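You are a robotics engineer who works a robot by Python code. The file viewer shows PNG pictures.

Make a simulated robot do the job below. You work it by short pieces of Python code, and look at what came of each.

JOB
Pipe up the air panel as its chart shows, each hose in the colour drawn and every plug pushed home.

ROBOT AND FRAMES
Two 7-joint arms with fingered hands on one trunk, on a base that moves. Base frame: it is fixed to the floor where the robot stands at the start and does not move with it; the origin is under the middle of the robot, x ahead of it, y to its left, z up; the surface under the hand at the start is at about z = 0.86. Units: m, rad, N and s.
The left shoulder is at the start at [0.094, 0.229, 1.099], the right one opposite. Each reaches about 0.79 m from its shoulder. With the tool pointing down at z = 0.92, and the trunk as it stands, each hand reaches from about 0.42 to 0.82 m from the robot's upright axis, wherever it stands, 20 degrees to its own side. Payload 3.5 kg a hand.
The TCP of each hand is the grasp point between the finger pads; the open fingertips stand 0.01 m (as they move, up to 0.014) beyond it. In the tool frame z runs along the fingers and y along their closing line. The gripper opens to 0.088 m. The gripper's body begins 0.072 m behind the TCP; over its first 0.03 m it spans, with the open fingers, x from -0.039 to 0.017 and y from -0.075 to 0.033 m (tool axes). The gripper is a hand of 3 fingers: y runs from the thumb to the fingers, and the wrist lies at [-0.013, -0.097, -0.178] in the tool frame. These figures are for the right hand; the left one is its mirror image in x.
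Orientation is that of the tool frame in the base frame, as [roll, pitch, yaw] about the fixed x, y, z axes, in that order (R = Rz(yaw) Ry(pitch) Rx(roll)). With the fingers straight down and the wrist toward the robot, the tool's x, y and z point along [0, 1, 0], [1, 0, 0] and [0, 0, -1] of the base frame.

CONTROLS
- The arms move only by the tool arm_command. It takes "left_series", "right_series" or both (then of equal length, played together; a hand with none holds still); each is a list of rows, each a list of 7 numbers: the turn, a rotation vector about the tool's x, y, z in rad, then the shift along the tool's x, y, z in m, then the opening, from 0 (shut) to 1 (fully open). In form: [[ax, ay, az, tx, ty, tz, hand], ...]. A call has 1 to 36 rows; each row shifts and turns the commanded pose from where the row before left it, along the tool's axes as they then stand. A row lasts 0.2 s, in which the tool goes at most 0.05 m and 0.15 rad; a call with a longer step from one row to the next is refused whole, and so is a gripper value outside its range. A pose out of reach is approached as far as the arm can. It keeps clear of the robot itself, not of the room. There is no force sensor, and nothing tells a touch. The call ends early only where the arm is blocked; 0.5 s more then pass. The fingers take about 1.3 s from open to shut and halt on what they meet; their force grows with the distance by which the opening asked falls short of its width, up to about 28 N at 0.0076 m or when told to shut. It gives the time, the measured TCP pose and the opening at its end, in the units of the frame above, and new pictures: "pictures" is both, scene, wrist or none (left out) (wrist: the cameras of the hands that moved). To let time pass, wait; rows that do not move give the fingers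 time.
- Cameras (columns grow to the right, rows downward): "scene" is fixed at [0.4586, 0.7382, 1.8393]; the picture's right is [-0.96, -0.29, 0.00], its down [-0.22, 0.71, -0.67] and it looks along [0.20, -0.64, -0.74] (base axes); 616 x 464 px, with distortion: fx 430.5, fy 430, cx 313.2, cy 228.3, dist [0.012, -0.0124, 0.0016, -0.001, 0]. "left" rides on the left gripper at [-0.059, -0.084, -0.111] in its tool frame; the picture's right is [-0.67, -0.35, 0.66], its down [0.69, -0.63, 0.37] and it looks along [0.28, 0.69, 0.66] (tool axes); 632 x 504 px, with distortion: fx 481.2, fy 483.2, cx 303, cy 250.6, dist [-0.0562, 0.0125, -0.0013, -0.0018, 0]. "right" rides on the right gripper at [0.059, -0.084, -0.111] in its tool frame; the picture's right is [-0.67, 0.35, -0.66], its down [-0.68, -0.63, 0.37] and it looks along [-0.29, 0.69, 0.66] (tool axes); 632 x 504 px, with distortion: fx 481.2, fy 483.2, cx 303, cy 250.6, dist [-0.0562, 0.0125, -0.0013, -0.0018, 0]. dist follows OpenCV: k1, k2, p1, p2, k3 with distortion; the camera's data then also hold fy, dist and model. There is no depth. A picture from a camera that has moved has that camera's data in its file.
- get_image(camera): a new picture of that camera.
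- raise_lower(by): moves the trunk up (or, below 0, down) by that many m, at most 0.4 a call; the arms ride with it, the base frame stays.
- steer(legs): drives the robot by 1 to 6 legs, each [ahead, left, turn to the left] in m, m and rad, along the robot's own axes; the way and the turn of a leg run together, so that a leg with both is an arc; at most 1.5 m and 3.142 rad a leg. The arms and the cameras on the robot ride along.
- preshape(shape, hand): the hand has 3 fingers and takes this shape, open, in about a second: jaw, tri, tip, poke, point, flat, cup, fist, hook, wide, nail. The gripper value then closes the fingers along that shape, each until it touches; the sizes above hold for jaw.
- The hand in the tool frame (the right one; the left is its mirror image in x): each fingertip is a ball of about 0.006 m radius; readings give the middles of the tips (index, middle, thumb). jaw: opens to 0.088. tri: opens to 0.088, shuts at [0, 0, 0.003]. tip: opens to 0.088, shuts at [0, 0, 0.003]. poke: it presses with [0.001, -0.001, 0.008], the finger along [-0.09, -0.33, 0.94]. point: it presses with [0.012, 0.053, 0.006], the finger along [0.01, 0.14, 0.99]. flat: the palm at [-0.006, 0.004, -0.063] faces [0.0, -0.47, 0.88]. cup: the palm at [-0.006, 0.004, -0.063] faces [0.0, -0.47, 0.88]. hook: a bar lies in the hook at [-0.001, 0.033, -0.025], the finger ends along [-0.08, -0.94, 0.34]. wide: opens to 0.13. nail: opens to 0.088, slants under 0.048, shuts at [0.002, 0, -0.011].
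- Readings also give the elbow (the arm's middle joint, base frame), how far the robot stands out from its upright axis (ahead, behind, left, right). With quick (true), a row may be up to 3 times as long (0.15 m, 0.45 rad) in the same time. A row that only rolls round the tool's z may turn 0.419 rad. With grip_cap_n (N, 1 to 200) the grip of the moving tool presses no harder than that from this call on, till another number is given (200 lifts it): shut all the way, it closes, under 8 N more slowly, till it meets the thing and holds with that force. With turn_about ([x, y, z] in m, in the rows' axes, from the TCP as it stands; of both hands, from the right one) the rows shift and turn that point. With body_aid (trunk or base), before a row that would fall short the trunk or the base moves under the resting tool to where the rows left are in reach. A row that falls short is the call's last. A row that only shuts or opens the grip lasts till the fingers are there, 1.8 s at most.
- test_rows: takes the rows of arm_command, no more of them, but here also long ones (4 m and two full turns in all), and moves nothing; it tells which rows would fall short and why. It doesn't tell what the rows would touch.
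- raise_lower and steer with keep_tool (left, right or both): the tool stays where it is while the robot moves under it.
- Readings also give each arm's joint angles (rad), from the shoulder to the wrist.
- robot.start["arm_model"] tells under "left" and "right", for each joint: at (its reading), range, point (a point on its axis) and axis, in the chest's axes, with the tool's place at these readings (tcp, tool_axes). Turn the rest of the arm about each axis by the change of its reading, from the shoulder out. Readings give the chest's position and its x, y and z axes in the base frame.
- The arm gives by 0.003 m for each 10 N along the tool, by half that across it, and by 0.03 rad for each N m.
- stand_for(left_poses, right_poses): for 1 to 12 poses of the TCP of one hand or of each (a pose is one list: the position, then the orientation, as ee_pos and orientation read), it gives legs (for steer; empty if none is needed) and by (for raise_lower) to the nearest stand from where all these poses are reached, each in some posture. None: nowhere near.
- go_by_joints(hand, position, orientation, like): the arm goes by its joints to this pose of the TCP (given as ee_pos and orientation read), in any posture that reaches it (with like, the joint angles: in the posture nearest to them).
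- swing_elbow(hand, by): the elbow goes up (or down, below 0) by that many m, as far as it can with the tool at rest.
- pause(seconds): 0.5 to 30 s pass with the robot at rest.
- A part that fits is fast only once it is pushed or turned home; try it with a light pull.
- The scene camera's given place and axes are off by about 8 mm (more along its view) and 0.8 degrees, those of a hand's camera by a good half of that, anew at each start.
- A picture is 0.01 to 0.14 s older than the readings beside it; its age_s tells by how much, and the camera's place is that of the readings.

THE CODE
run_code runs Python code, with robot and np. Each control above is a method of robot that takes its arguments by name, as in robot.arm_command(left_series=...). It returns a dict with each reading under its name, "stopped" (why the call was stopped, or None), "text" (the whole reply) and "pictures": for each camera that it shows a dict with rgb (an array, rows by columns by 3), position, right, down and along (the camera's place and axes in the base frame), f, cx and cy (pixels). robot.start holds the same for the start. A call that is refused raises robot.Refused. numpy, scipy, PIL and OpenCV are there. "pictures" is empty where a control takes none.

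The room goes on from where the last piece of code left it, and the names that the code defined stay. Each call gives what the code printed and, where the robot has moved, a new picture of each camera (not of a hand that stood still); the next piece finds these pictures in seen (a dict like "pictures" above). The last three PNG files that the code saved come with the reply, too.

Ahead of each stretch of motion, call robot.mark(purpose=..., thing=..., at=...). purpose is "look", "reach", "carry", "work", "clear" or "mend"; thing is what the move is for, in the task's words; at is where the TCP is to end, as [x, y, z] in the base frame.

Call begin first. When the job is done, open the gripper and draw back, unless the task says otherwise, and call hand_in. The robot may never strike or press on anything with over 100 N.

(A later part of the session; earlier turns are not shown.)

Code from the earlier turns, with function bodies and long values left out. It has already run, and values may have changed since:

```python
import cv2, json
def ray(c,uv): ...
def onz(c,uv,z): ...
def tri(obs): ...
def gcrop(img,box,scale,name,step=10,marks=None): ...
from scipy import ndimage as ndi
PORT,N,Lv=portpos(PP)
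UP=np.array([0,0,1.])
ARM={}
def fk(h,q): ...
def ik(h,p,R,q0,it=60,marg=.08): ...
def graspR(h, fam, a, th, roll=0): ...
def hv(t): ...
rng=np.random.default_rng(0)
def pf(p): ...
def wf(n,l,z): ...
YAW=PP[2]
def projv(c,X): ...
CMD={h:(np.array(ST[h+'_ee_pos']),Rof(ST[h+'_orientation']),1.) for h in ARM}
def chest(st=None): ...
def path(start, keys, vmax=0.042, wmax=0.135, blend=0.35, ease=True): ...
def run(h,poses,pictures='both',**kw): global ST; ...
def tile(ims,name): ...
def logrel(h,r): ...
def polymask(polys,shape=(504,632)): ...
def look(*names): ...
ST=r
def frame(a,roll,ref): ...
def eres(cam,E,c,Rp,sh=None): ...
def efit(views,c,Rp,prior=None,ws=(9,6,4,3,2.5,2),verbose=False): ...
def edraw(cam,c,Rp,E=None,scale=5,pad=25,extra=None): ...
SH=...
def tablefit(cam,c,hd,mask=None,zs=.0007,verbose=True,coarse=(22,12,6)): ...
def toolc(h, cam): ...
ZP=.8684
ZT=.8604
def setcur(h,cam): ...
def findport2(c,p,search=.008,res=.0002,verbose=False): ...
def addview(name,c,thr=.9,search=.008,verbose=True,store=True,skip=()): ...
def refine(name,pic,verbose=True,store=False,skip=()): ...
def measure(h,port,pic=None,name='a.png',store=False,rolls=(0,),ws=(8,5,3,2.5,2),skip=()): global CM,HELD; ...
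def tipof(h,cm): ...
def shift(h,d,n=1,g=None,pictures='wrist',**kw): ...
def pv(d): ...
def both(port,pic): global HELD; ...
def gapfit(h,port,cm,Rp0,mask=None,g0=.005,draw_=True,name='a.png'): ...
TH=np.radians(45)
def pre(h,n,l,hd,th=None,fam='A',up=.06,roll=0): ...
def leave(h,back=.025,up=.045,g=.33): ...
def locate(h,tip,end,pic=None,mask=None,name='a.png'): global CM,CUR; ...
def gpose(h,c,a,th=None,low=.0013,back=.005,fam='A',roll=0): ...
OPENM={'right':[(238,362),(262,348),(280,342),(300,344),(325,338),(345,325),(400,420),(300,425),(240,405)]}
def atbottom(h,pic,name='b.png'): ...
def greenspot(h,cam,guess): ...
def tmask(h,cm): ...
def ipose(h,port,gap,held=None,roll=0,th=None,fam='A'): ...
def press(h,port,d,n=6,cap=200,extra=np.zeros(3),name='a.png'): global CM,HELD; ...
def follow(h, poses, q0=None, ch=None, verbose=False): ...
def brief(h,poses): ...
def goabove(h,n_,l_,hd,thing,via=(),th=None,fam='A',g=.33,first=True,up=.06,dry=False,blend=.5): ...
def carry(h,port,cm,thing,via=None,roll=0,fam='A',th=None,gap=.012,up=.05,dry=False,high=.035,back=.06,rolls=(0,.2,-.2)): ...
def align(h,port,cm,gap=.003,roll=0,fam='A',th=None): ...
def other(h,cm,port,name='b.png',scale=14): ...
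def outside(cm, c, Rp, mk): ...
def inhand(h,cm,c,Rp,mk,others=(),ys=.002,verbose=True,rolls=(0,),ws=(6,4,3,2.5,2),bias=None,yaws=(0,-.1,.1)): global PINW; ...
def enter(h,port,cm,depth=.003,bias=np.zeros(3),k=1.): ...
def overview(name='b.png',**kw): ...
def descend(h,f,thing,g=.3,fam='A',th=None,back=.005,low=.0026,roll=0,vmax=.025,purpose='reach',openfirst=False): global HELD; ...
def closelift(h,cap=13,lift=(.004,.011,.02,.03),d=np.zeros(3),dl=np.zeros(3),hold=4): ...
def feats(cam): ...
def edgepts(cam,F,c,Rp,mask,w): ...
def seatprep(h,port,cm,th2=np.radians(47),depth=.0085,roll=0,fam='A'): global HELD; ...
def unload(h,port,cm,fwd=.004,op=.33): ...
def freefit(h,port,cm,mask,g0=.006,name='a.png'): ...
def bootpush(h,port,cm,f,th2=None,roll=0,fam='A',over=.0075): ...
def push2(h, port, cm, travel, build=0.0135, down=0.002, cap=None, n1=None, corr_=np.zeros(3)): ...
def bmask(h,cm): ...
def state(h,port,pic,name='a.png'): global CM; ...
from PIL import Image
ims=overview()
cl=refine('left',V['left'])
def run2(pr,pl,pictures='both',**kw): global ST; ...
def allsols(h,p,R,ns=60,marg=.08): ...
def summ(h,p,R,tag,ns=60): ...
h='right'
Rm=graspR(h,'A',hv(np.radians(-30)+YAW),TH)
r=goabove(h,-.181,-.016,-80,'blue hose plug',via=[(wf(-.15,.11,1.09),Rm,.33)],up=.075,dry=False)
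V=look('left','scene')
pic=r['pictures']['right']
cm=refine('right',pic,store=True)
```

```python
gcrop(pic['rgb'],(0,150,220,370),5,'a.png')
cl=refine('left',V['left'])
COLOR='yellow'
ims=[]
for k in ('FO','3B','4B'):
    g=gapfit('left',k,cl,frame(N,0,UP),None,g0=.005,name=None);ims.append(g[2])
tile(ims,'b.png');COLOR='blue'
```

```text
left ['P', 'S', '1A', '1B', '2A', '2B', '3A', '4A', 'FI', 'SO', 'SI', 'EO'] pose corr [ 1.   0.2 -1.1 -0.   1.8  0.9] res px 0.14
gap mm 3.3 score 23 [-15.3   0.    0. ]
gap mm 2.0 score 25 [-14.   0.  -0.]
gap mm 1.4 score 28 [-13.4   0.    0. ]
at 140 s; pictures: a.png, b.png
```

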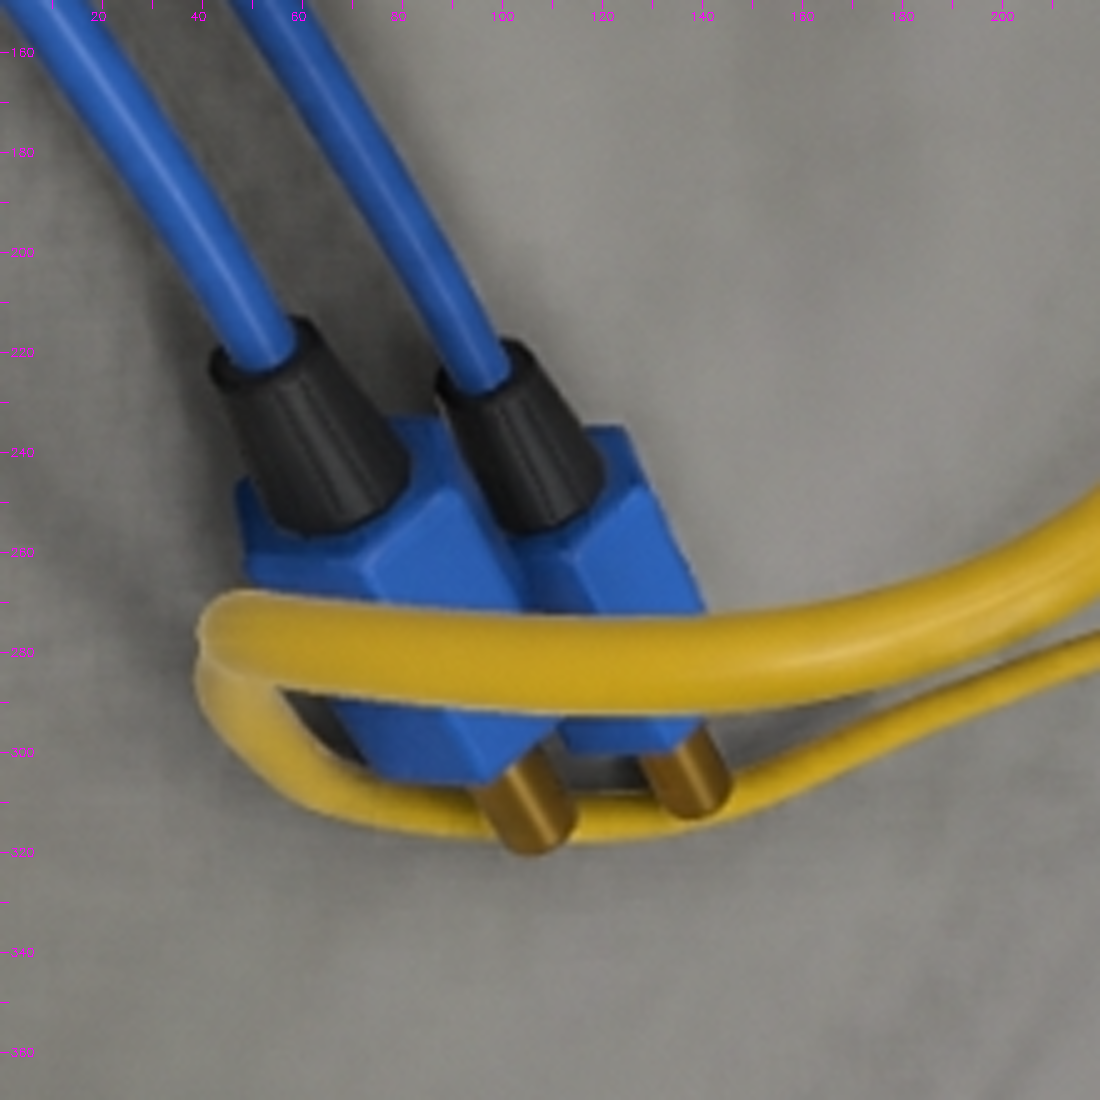

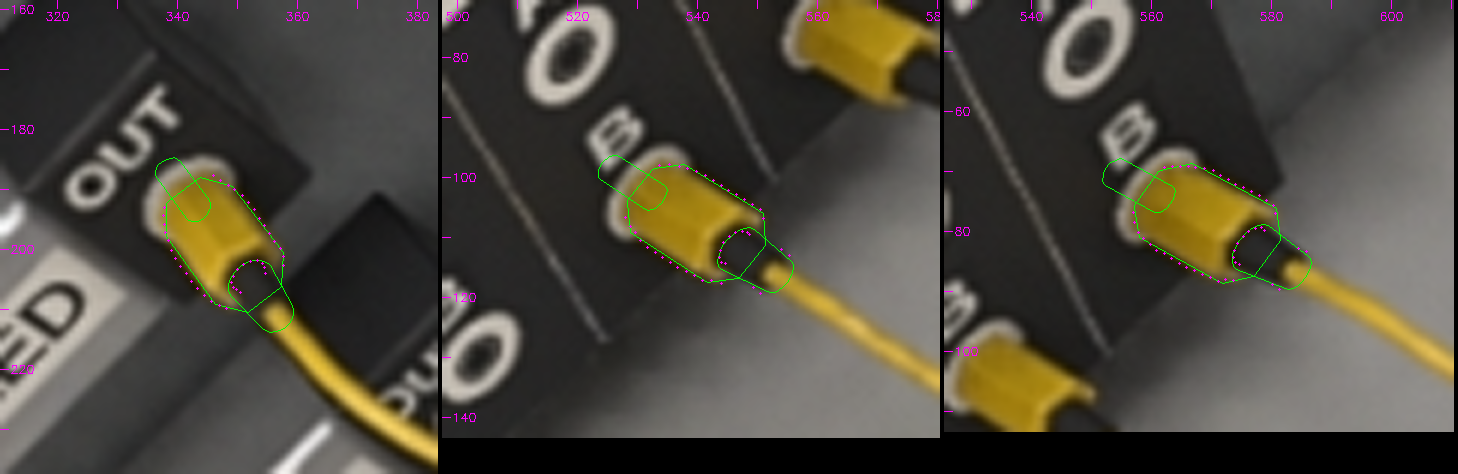

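```python
for a_,b_ in (((623.3,245.0),(96,223)),((628.4,262.8),(53,219))):
    X,e=tri([(cl,a_),(cm,b_)]);print(pf(X),e)
ymask=lambda cam:ndi.binary_dilation((feats(cam)[2]>.45)&(cam['rgb'][...,1].astype('f')>.68*cam['rgb'][...,0]),iterations=3)
mk=ymask(cm)
FF=[]
for (a_,b_),tp in ((((623.3,245.0),(96,223)),(138,306)),(((628.4,262.8),(53,219)),(106,313))):
    X,e=tri([(cl,a_),(cm,b_)]);d=ray(cm,tp);L=SH[1]+SH[3]+.0116
    o=cm['position']-X;bq=d@o;disc=bq*bq-(o@o-L*L);t=-bq+np.sqrt(max(disc,0));T=cm['position']+t*d;a=(T-X)/np.linalg.norm(T-X);c=X+a*(.0116+SH[1]/2)
    print('init',pf(c),np.degrees(np.arctan2(a@Lv,a@N)),np.degrees(np.arcsin(a[2])),disc)
    best=None
    for ro in (0,.26,.52,.79):
        f=efit([(cm,mk,1)],c,frame(a,ro,UP),ws=(7,5,3,2));E=f[2][0];s=np.sum(np.exp(-(eres(cm,E,f[0],f[1])/.5)**2)*E['w'])
        if best is None or s>best[0]: best=(s,f)
    f=best[1];a=f[1][:,0];print('fit',pf(f[0]),np.degrees(np.arctan2(a@Lv,a@N)),np.degrees(np.arcsin(a[2])),best[0]);FF.append(f)
tile([edraw(cm,f[0],f[1],f[2][0],5,25) for f in FF],'a.png');print(SH)
```

```text
[-0.1831  0.0093  0.8664] [array([-0.2, -0. ]), array([-0.3,  0.6])]
[-0.2015  0.0203  0.8677] [array([-0.5, -0. ]), array([-0.8,  1.3])]
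init [-0.1764 -0.0133  0.866 ] -73.49766691804544 -1.012441449019134 0.001466603001740098
fit [-0.1767 -0.0139  0.8668] -75.18211877531019 0.6522467357370173 76.92735732567013
init [-0.195  -0.0024  0.8671] -73.96991259301302 -1.6382188508638662 0.0014353798924167833
fit [-0.1961 -0.0019  0.8687] -74.973392914582 0.2536393523050477 82.58262577546336
[0.0079 0.024  0.0028 0.0146 0.0046 0.0034 0.0116]
at 140 s; pictures: a.png
```

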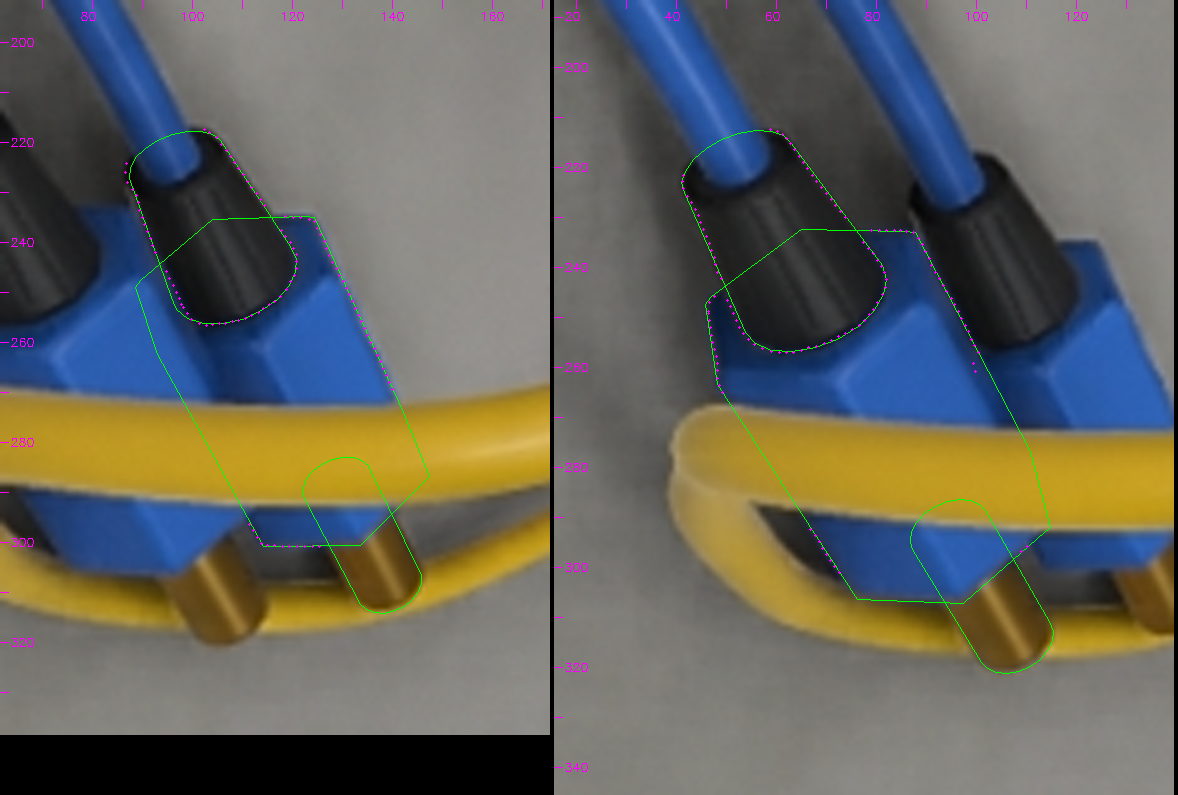

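```python
def curve3(c1,P1,c2,P2):
    P2=np.array(P2,float);t=np.linspace(0,len(P2)-1,400);Q=np.c_[np.interp(t,np.arange(len(P2)),P2[:,0]),np.interp(t,np.arange(len(P2)),P2[:,1])];out=[]
    for u in P1:
        d=ray(c1,u);s=np.linspace(.05,.8,1500);X=c1['position']+s[:,None]*d;ok=(X[:,2]>ZT-.003)&((X-c2['position'])@c2['along']>.03);X=X[ok];U=projv(c2,X)
        D=np.linalg.norm(U[:,None]-Q[None],axis=2).min(1);i=D.argmin();out.append(X[i]);print(np.round(u),pf(X[i]),round(D[i],1))
    return np.array(out)
PL=[(420+x/4.5,215+y/4.5) for x,y in [(0,135),(200,175),(500,178),(680,162),(800,185),(870,208),(950,280)]]
PR=[(355,0),(330,60),(305,120),(275,180),(240,235),(200,268),(150,281),(100,282),(50,278),(42,280)]
Y=curve3(cl,PL,cm,PR)
f=FF[0];a=f[1][:,0].copy();a[2]=0;a/=np.linalg.norm(a);s=np.cross(UP,a)
for X in Y: print(np.round(np.array([(X-f[0])@a,(X-f[0])@s,X[2]-ZT])*1e3))
for u in [(45,297),(65,310),(100,314),(140,311),(170,298),(200,285)]:
    X=onz(cm,u,ZT+.003);print(u,np.round(np.array([(X-f[0])@a,(X-f[0])@s,X[2]-ZT])*1e3))
print(ST['right_fingertips'])
```

```text
[420. 245.] [-0.0035  0.1767  0.8725] 254.6
[464. 254.] [-0.0894  0.1367  0.9155] 190.7
[531. 255.] [-0.1632  0.0853  0.9478] 6.6
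[571. 251.] [-0.1858  0.0565  0.943 ] 0.5
[598. 256.] [-0.2058  0.0436  0.9405] 0.4
[613. 261.] [-0.2179  0.0376  0.9374] 0.5
[631. 277.] [-0.2353  0.0367  0.9251] 0.5
[-140.  216.   12.]
[-123.  123.   55.]
[-92.  38.  87.]
[-70.   9.  83.]
[-63. -13.  80.]
[-60. -27.  77.]
[-64. -44.  65.]
(45, 297) [-16. -29.   3.]
(65, 310) [ -5. -26.   3.]
(100, 314) [ 12. -15.   3.]
(140, 311) [32.  3.  3.]
(170, 298) [47. 22.  3.]
(200, 285) [64. 45.  3.]
[[0.0003, 0.0198, 0.0029], [-0.0069, -0.0028, -0.0394], [-0.0003, -0.0223, 0.003]]
at 140 s; pictures: none, as the robot has not moved
```

```python
TH1=np.radians(36);f=FF[0];CUR=f;CM=cm
def thumbpose(h,c,a,al,lat,z,th,yth=.0223,roll=0):
    a=np.array([a[0],a[1],0]);a/=np.linalg.norm(a);s=np.cross(UP,a);R=graspR(h,'A',a,th,roll)
    t=np.array([c[0],c[1],ZT+z])+al*a+lat*s;return t-R@[0,-yth,.003],R
setcur(h,cm);p1,R1=thumbpose(h,f[0],f[1][:,0],.006,-.016,.028,TH1)
robot.mark(purpose='reach',thing='blue hose plug',at=list(thumbpose(h,f[0],f[1][:,0],-.003,.003,.007,TH1)[0]))
ps=path(CMD[h],[(p1+.025*UP+.012*f[1][:,0],R1,.33),(p1,R1,.33)],vmax=.02,wmax=.07,blend=.4)
r=run(h,ps,pictures='wrist');logrel(h,r)
cm=refine(h,r['pictures'][h]);mk=ymask(cm)|polymask([OPENM[h]]);p,R=toolc(h,cm);print('lag',pv(CMD[h][0]-p))
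F2=[efit([(cm,mk,1)],f_[0],f_[1],prior=lambda c,a:[a[2]/.02,(c[2]-f_[0][2])/.0012],verbose=True) for f_ in FF]
for f_ in F2: print(pf(f_[0]),np.degrees(np.arctan2(f_[1][:,0]@Lv,f_[1][:,0]@N)))
tile([edraw(cm,f_[0],f_[1],f_[2][0],4,30) for f_ in F2],'a.png')
```

```text
right t 141.9 rows 5 stopped None err n,l,z mm [ 1.7 -0.   1.3] rot mrad [ 6.2 -5.7  3.6] open 0.0322 q [ 2.44  0.32 -2.14  1.74  1.76 -1.41  1.88]
right ['1A', '1B', '2A', 'EO'] pose corr [ 0.3  0.   0.2 -0.9  0.2  0.4] res px 0.08
lag [-0.3 -1.2 -1.7]
edges [87] rms [0.33]
edges [142] rms [0.31]
[-0.1769 -0.014   0.8668] -75.28941148208409
[-0.1964 -0.0021  0.8687] -74.66963618751578
at 142 s; pictures: scene, right, a.png
```

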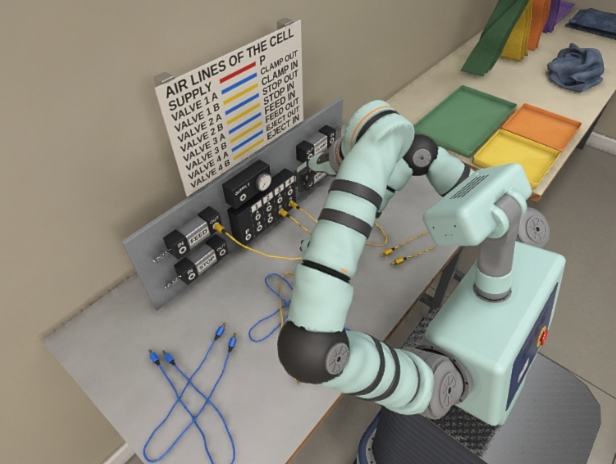

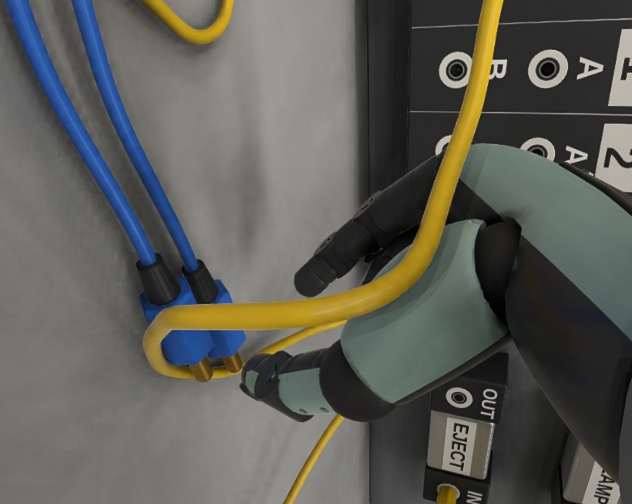

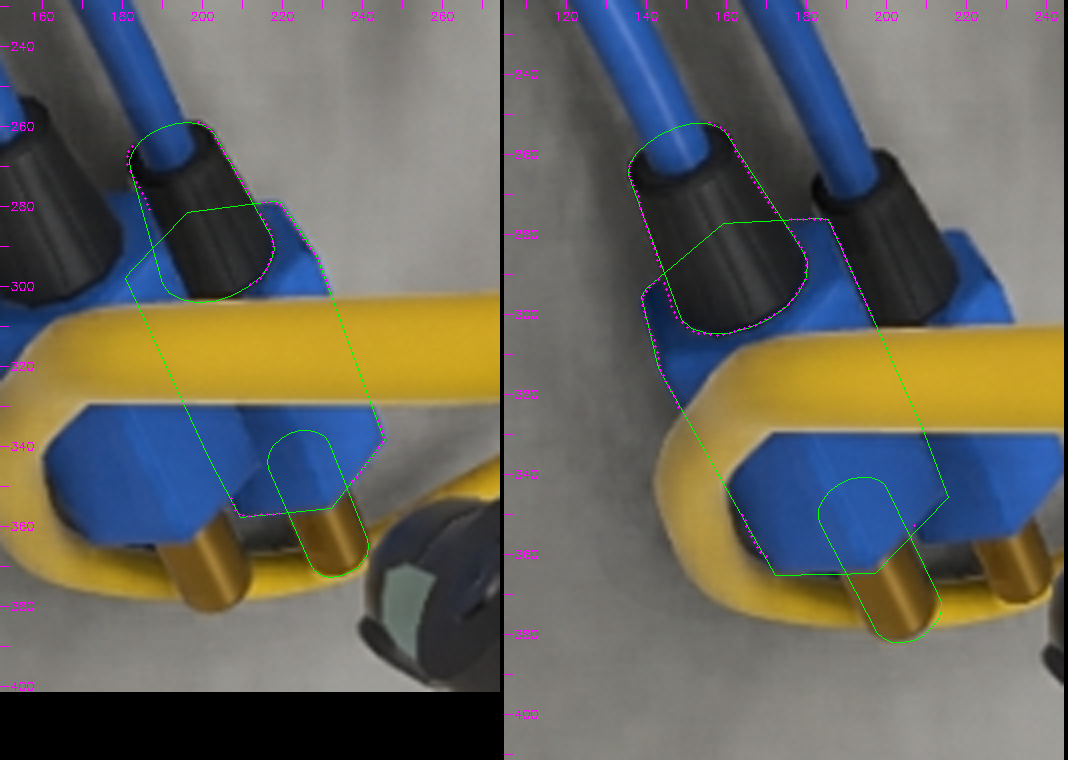

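```python
setcur(h,cm);f=F2[0];a=f[1][:,0]
W=[(.006,-.015,.020),(.005,-.011,.0160),(.004,-.0065,.0125),(.003,-.002,.009),(.001,.002,.0075),(-.002,.005,.0072)]
ps=[thumbpose(h,f[0],a,*w,TH1)+(.33,) for w in W]
r=run(h,ps,pictures='wrist');logrel(h,r);print(r[h+'_fingertips'])
cm=refine(h,r['pictures'][h]);p,R=toolc(h,cm);print('lag',pv(CMD[h][0]-p))
gcrop(cm['rgb'],(160,230,380,420),5,'a.png')
```

```text
right t 143.6 rows 6 stopped None err n,l,z mm [-0.4 -0.5  0.8] rot mrad [-3.   2.3 -2. ] open 0.0285 q [ 2.37  0.27 -2.15  1.64  1.73 -1.39  1.85]
[[0.0003, 0.0198, 0.0029], [-0.0069, -0.0028, -0.0394], [0.0003, -0.0202, 0.0024]]
right ['P', '1A', '1B', 'EO'] pose corr [-0.  -1.2 -0.7  0.5 -0.2  0.7] res px 0.1
lag [ 0.7 -0.3 -0.3]
at 144 s; pictures: scene, right, a.png
```

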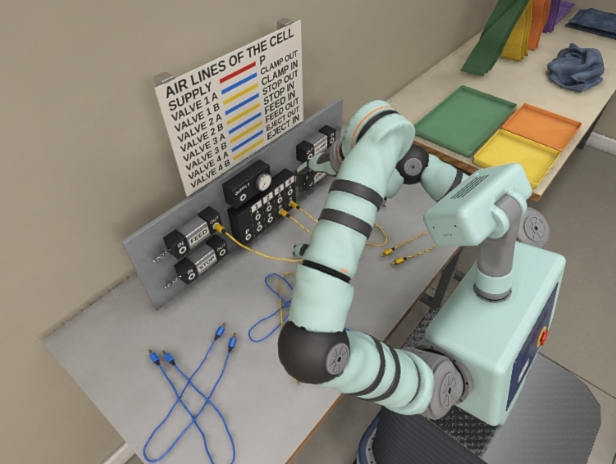

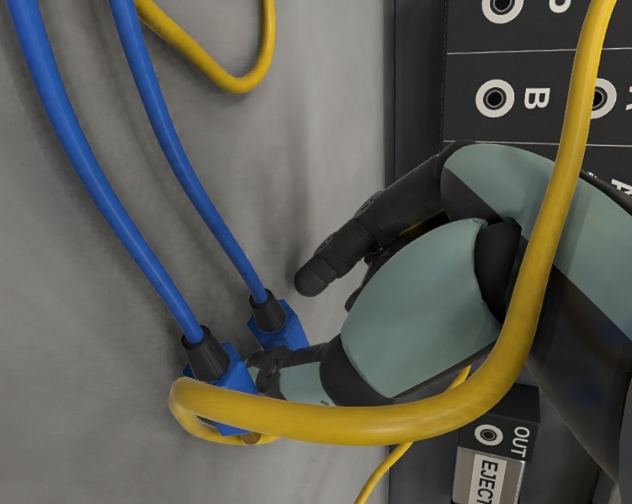

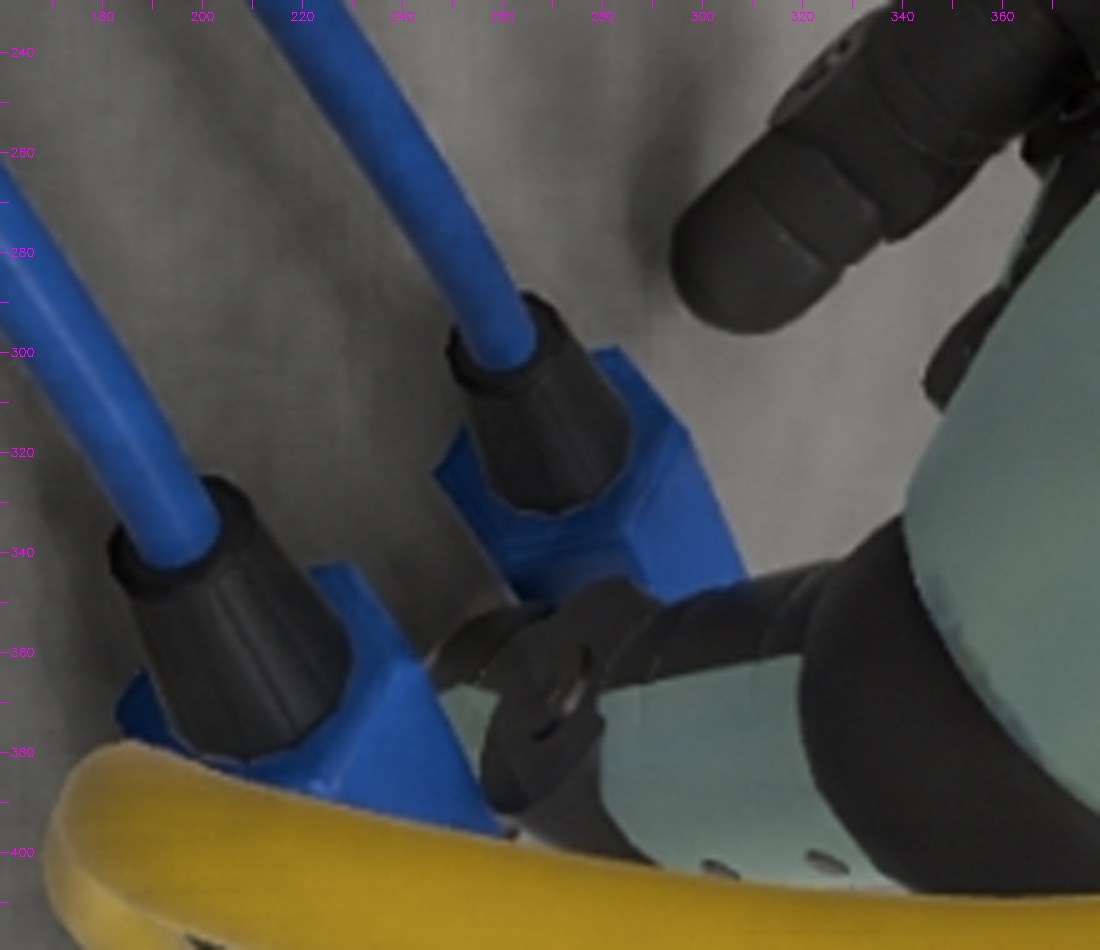

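```python
s=np.cross(UP,a);s/=np.linalg.norm(s)
mk=polymask([[(235,362),(262,348),(282,343),(300,346),(325,338),(345,325),(400,420),(160,420),(160,320),(215,320)]])
best=None
for ro in (0,.26,.52,.79):
  for dl in (.017,.020):
    f=efit([(cm,mk,1)],F2[0][0]+dl*s,frame(a,ro,UP),prior=lambda c,a:[a[2]/.02,(c[2]-.8678)/.0008]);E=f[2][0];sc=np.sum(np.exp(-(eres(cm,E,f[0],f[1])/.5)**2)*E['w'])
    if best is None or sc>best[0]: best=(sc,f)
f=best[1];p,R=toolc(h,cm);m=p+R@[0,0,.0033];d=f[0]-m;a1=f[1][:,0];s1=np.cross(UP,a1)
print(best[0],pf(f[0]),'plug vs tips: ahead %.1f left %.1f up %.1f'%(d@a1*1e3,d@s1*1e3,d[2]*1e3),'yaw',np.degrees((R.T@a1)[1]),'tips z',m[2])
tile([edraw(cm,f[0],f[1],f[2][0],6,30)],'a.png')
```

```text
88.29436971342565 [-0.1589 -0.0052  0.8685] plug vs tips: ahead -3.0 left -6.6 up 0.8 yaw 11.694456739165856 tips z 0.867660128199566
at 144 s; pictures: a.png
```

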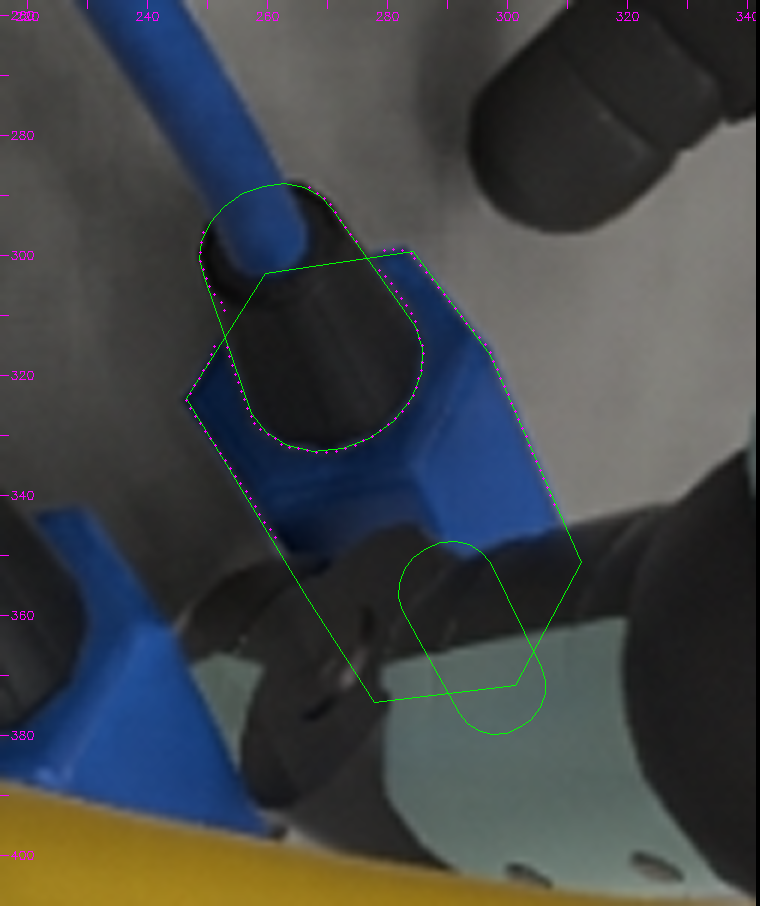

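```python
setcur(h,cm);CUR=f;pg,Rg=gpose(h,np.r_[f[0][:2],ZP],a1,TH1,.0021,.005)
st=CMD[h];ps=path(st,[(pg,Rg,.2)],vmax=.006,wmax=.11,ease=False);ps=[(p_,R_,g_) for (p_,R_,_),g_ in zip(ps,np.linspace(.33,.2,len(ps)+1)[1:])]
HELD=(Rg.T@(f[0]-pg),Rg.T@f[1])
ps+=[(pg,Rg,0.)]*4+[(pg+z*UP+k*a1,Rg,0.) for z,k in ((.004,0),(.011,.002),(.02,.005),(.03,.01))]
robot.mark(purpose='carry',thing='blue hose plug to valve 4 A',at=list(PORT['4A']-.04*N))
r=run(h,ps,pictures='wrist',grip_cap_n=13);logrel(h,r);print(r[h+'_fingertips'])
cm,_=measure(h,None,r['pictures'][h],rolls=(0,.26,.52,.79))
```

```text
right t 146.7 rows 10 stopped None err n,l,z mm [-0.6 -1.6 -0.9] rot mrad [-0.3  1.3 -4. ] open 0.0162 q [ 2.42  0.4  -2.12  1.81  1.55 -1.31  1.74]
[[0.0011, 0.0116, 0.0012], [-0.0067, -0.0023, -0.0491], [0.0004, -0.0099, 0.0012]]
right ['P', '1A', '1B', '4A', 'EO'] pose corr [-0.5  1.   0.8 -1.  -1.4  0.9] res px 0.11
in tool c [-4.7  0.9  5.6] a [-0.828 -0.011  0.56 ] tilt 34.1 | vs tips: ahead 7.0 up -0.6 lat 0.1 score 59 edges 88 pin edges 0 pin px out/miss/in (0, 1, 0)
at 147 s; pictures: scene, right, a.png
```

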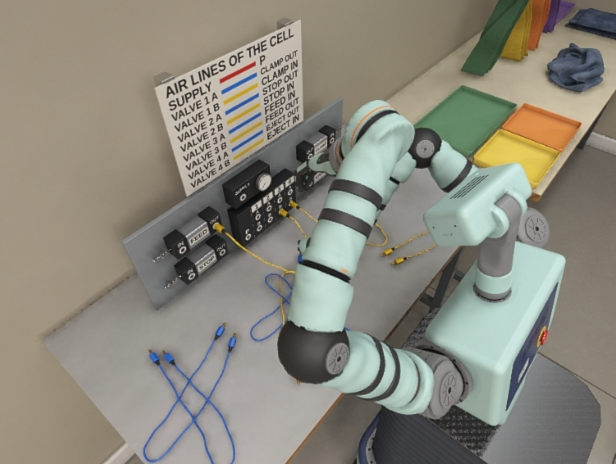

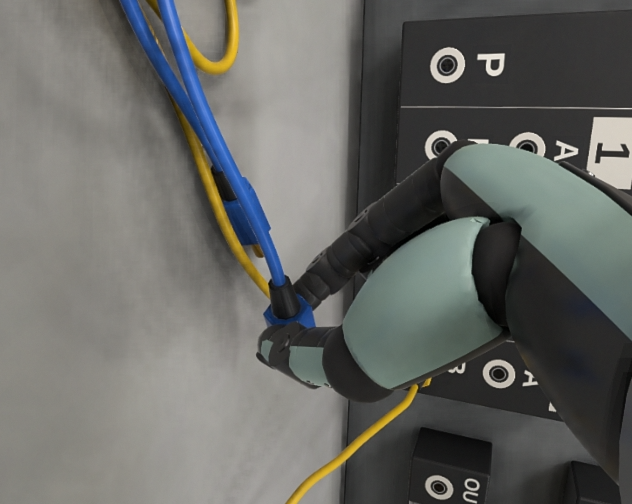

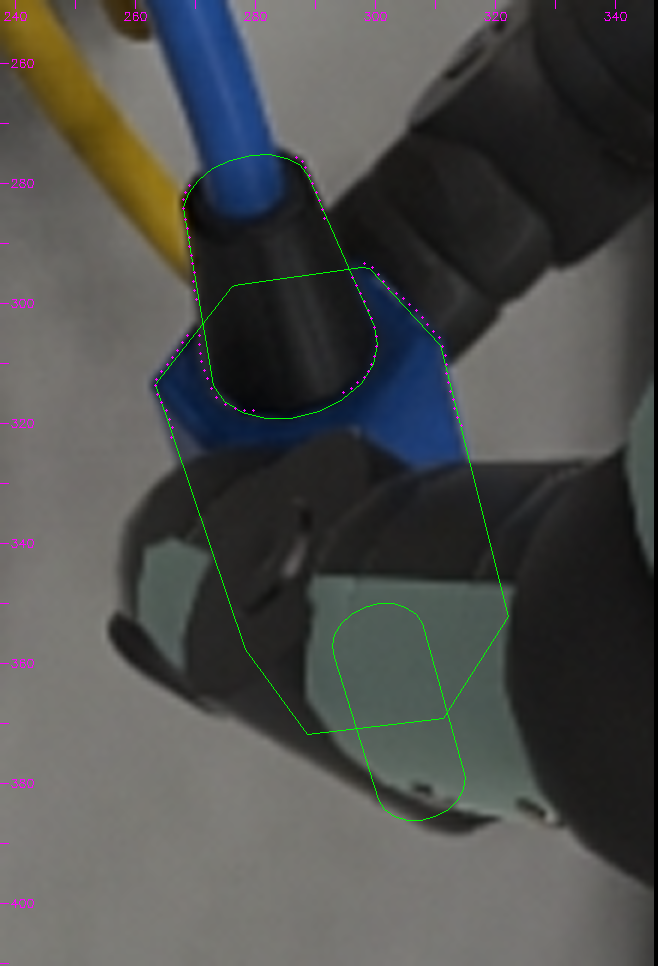

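```python
V=look('left','scene','right')
Image.fromarray(cv2.resize(V['left']['rgb'],None,fx=2,fy=2,interpolation=cv2.INTER_CUBIC)).save('b.png')
gcrop(V['scene']['rgb'],(190,160,420,380),4,'c.png')
cm,_=measure(h,None,V['right'],rolls=(0,.26,-.26))
```

```text
right ['P', '1A', '1B', '4A', 'EO'] pose corr [-0.6  1.   0.7 -1.  -1.5  0.7] res px 0.08
in tool c [-4.7  1.   5.6] a [-0.828 -0.008  0.561] tilt 34.1 | vs tips: ahead 7.0 up -0.6 lat 0.1 score 61 edges 88 pin edges 0 pin px out/miss/in (0, 1, 0)
at 147 s; pictures: b.png, c.png, a.png
```

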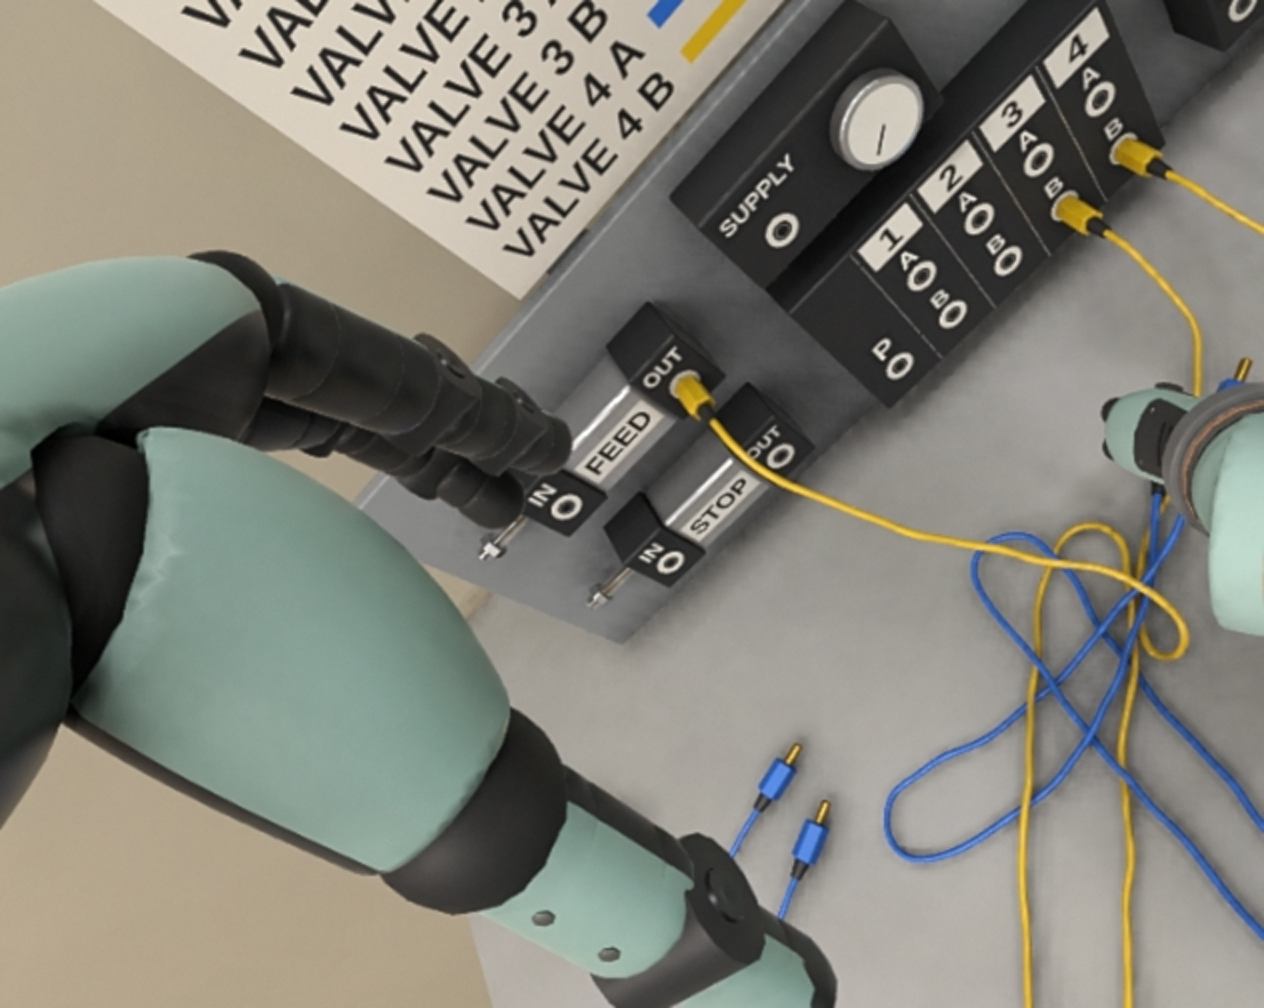

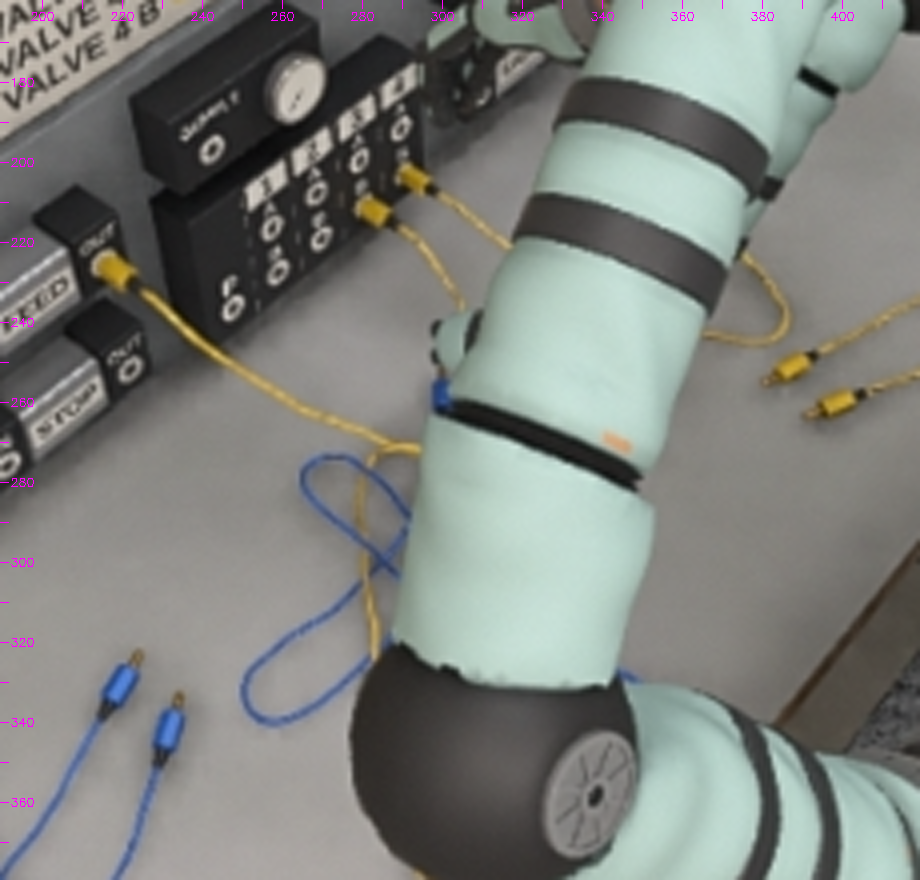

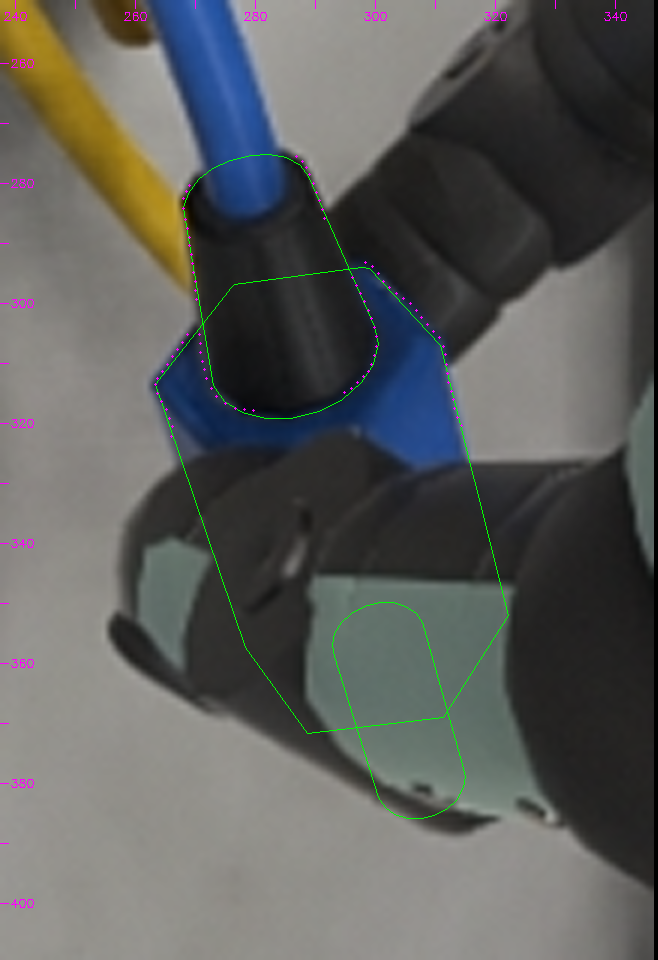

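```python
def carry(h,port,cm,thing,via=None,roll=0,fam='A',th=None,gap=.012,up=.05,dry=False,high=.035,back=.06,rolls=(0,.2,-.2),cap=21,vmax=.038,wmax=.125):
    setcur(h,cm);st=CMD[h];pi_,Ri=ipose(h,port,gap,roll=roll,fam=fam,th=th)
    keys=(list(via) if via is not None else [(st[0]+up*UP,st[1],0)])+[(pi_-back*N+high*UP,Ri,0),(pi_,Ri,0)]
    ps=path(st,keys,blend=.5,vmax=vmax,wmax=wmax);t=brief(h,path(st,keys+[(pi_+.035*N,Ri,0)],blend=.5,vmax=.08,wmax=.25));print(len(ps),t)
    if dry or 'every row' not in t: return None
    robot.mark(purpose='carry',thing=thing,at=list(pi_))
    r=run(h,ps,pictures='wrist',grip_cap_n=cap);logrel(h,r);print(r[h+'_fingertips'])
    cm,_=measure(h,port,r['pictures'][h],store=True,rolls=rolls);return cm
def hR(h,hd,th,roll=0): return graspR(h,'A',hv(np.radians(hd)+YAW),np.radians(th),roll)
cm=carry(h,'4A',cm,'blue hose plug to valve 4 A',via=[(wf(-.145,-.06,.945),hR(h,-62,38),0),(wf(-.115,-.155,.985),hR(h,-35,38),0)],back=.035,high=.008,vmax=.03)
other(h,cm,'4A');
```

```text
14 every row is in reach
right t 150.1 rows 14 stopped None err n,l,z mm [-0.3 -1.9  0.5] rot mrad [ 0.7  3.2 -1.2] open 0.0129 q [ 2.02  1.05 -1.72  1.53  2.25 -0.6  -0.92]
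[[0.0005, 0.0095, 0.0022], [-0.0067, -0.0023, -0.0491], [0.0004, -0.0099, 0.0012]]
right ['P', 'S', '1B', '2B', '3A', '4A', 'FI', 'SO', 'SI'] pose corr [ 0.8 -0.6  0.7 -0.7 -1.   1. ] res px 0.08
in tool c [-4.5  0.7  5.7] a [-0.839 -0.022  0.544] tilt 33.0 | vs tips: ahead 6.3 up -0.7 lat 0.9 score 75 edges 101 pin edges 11 pin px out/miss/in (0, 0, 63)
pin tip from port n,l,z mm [-10.39  -1.26   0.69] axis yaw,pitch deg [-0.7  1.1]
px per mm n,l,z [array([-0.62, -0.31]), array([-0.69,  0.69]), array([-0.27, -0.57])]
at 150 s; pictures: scene, right, a.png, b.png
```

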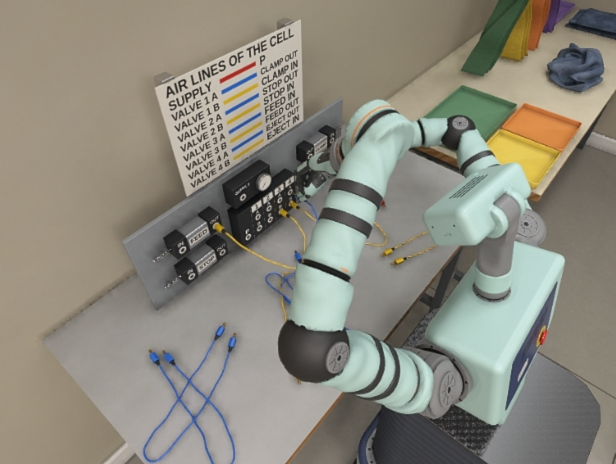

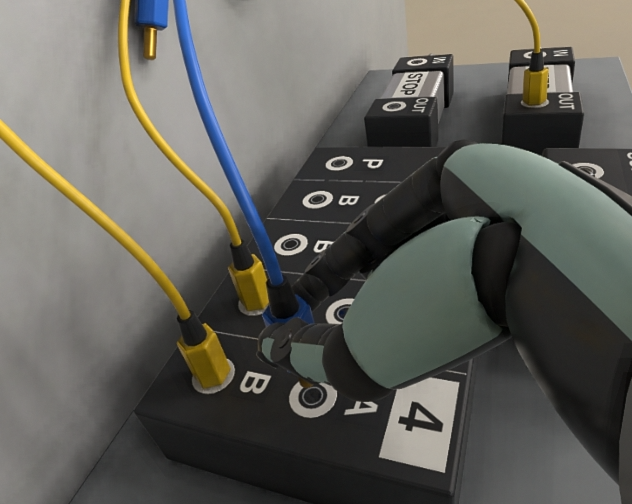

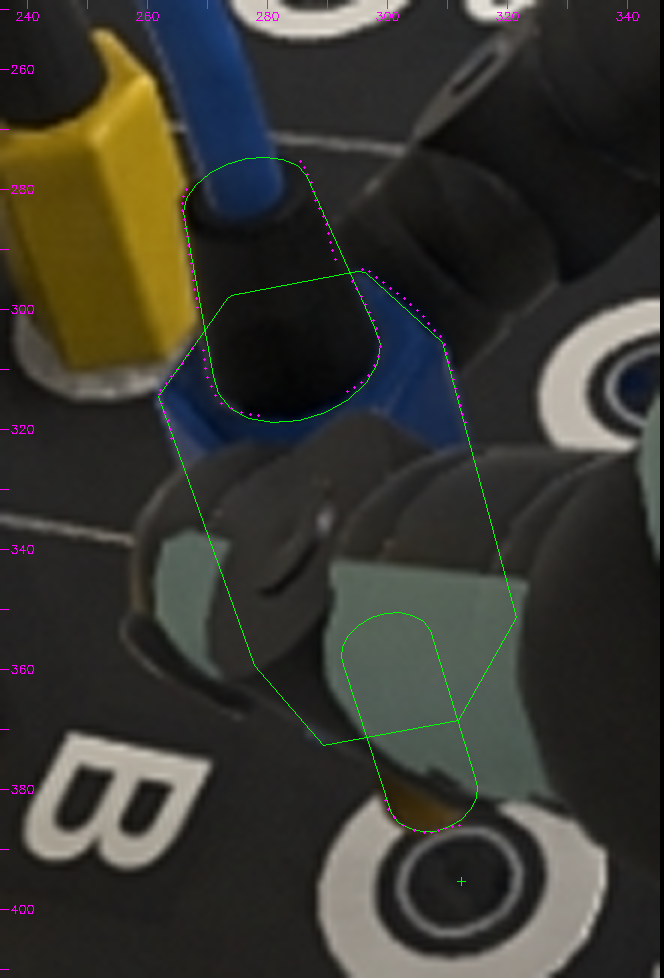

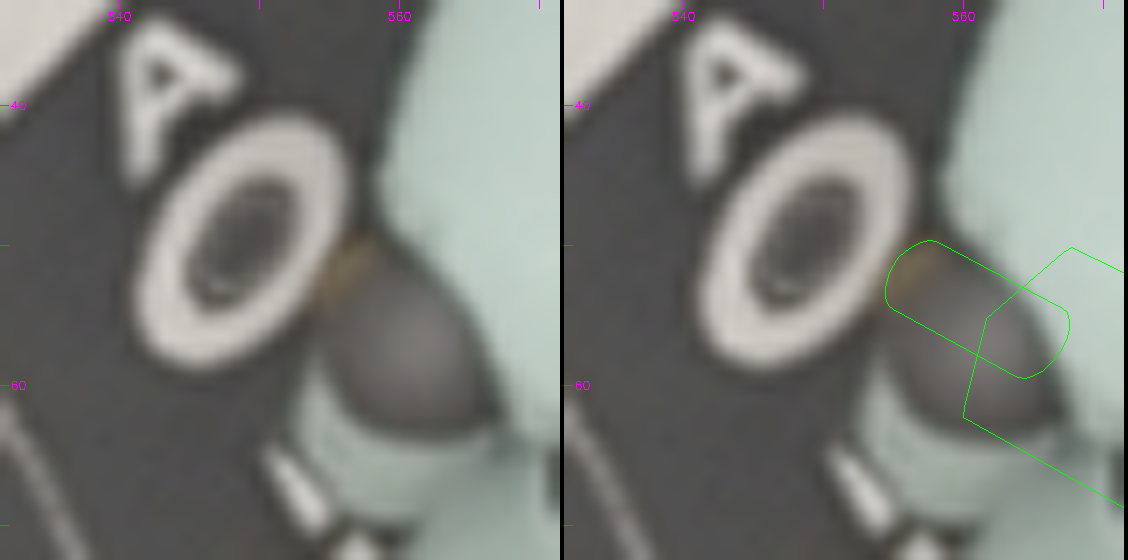

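```python
COLOR='yellow';ims=[]
for k in ('FO','3B','4B'):
    best=max([gapfit(h,k,cm,frame(N,ro,UP),None,g0=.005,name=None) for ro in (0,.5)],key=lambda g:g[1][2]['n'] if isinstance(g[1][2],dict) else g[1][2][0]['n']);ims.append(best[2])
tile(ims,'b.png');COLOR='blue'
cm=align(h,'4A',cm,gap=.003)
```

```text
gap mm 0.6 score 39 [-12.6   0.   -0.3]
gap mm 0.7 score 38 [-12.7   0.   -0.3]
gap mm 0.8 score 59 [-12.8   0.    0.1]
gap mm 0.5 score 55 [-12.5   0.    0. ]
gap mm 0.6 score 77 [-12.6   0.1   0.1]
gap mm 0.3 score 71 [-12.3   0.2   0.2]
right t 150.8 rows 2 stopped None err n,l,z mm [ 0.3 -0.2  1.6] rot mrad [-4.8 -1.7  1.6] open 0.0129 q [ 1.98  1.03 -1.68  1.47  2.31 -0.66 -0.97]
right ['P', 'S', '1A', '1B', '2B', '3A', '4A', 'FI', 'SO', 'SI'] pose corr [ 0.2 -0.   0.8  0.4  0.3  0.2] res px 0.12
in tool c [-4.1  0.2  5.2] a [-0.839 -0.026  0.543] tilt 32.9 | vs tips: ahead 5.7 up -0.5 lat 0.4 score 78 edges 101 pin edges 12 pin px out/miss/in (0, 0, 74)
pin tip from port n,l,z mm [-4.22 -0.5   0.56] axis yaw,pitch deg [-0.2  0.1]
at 151 s; pictures: scene, right, b.png, a.png
```

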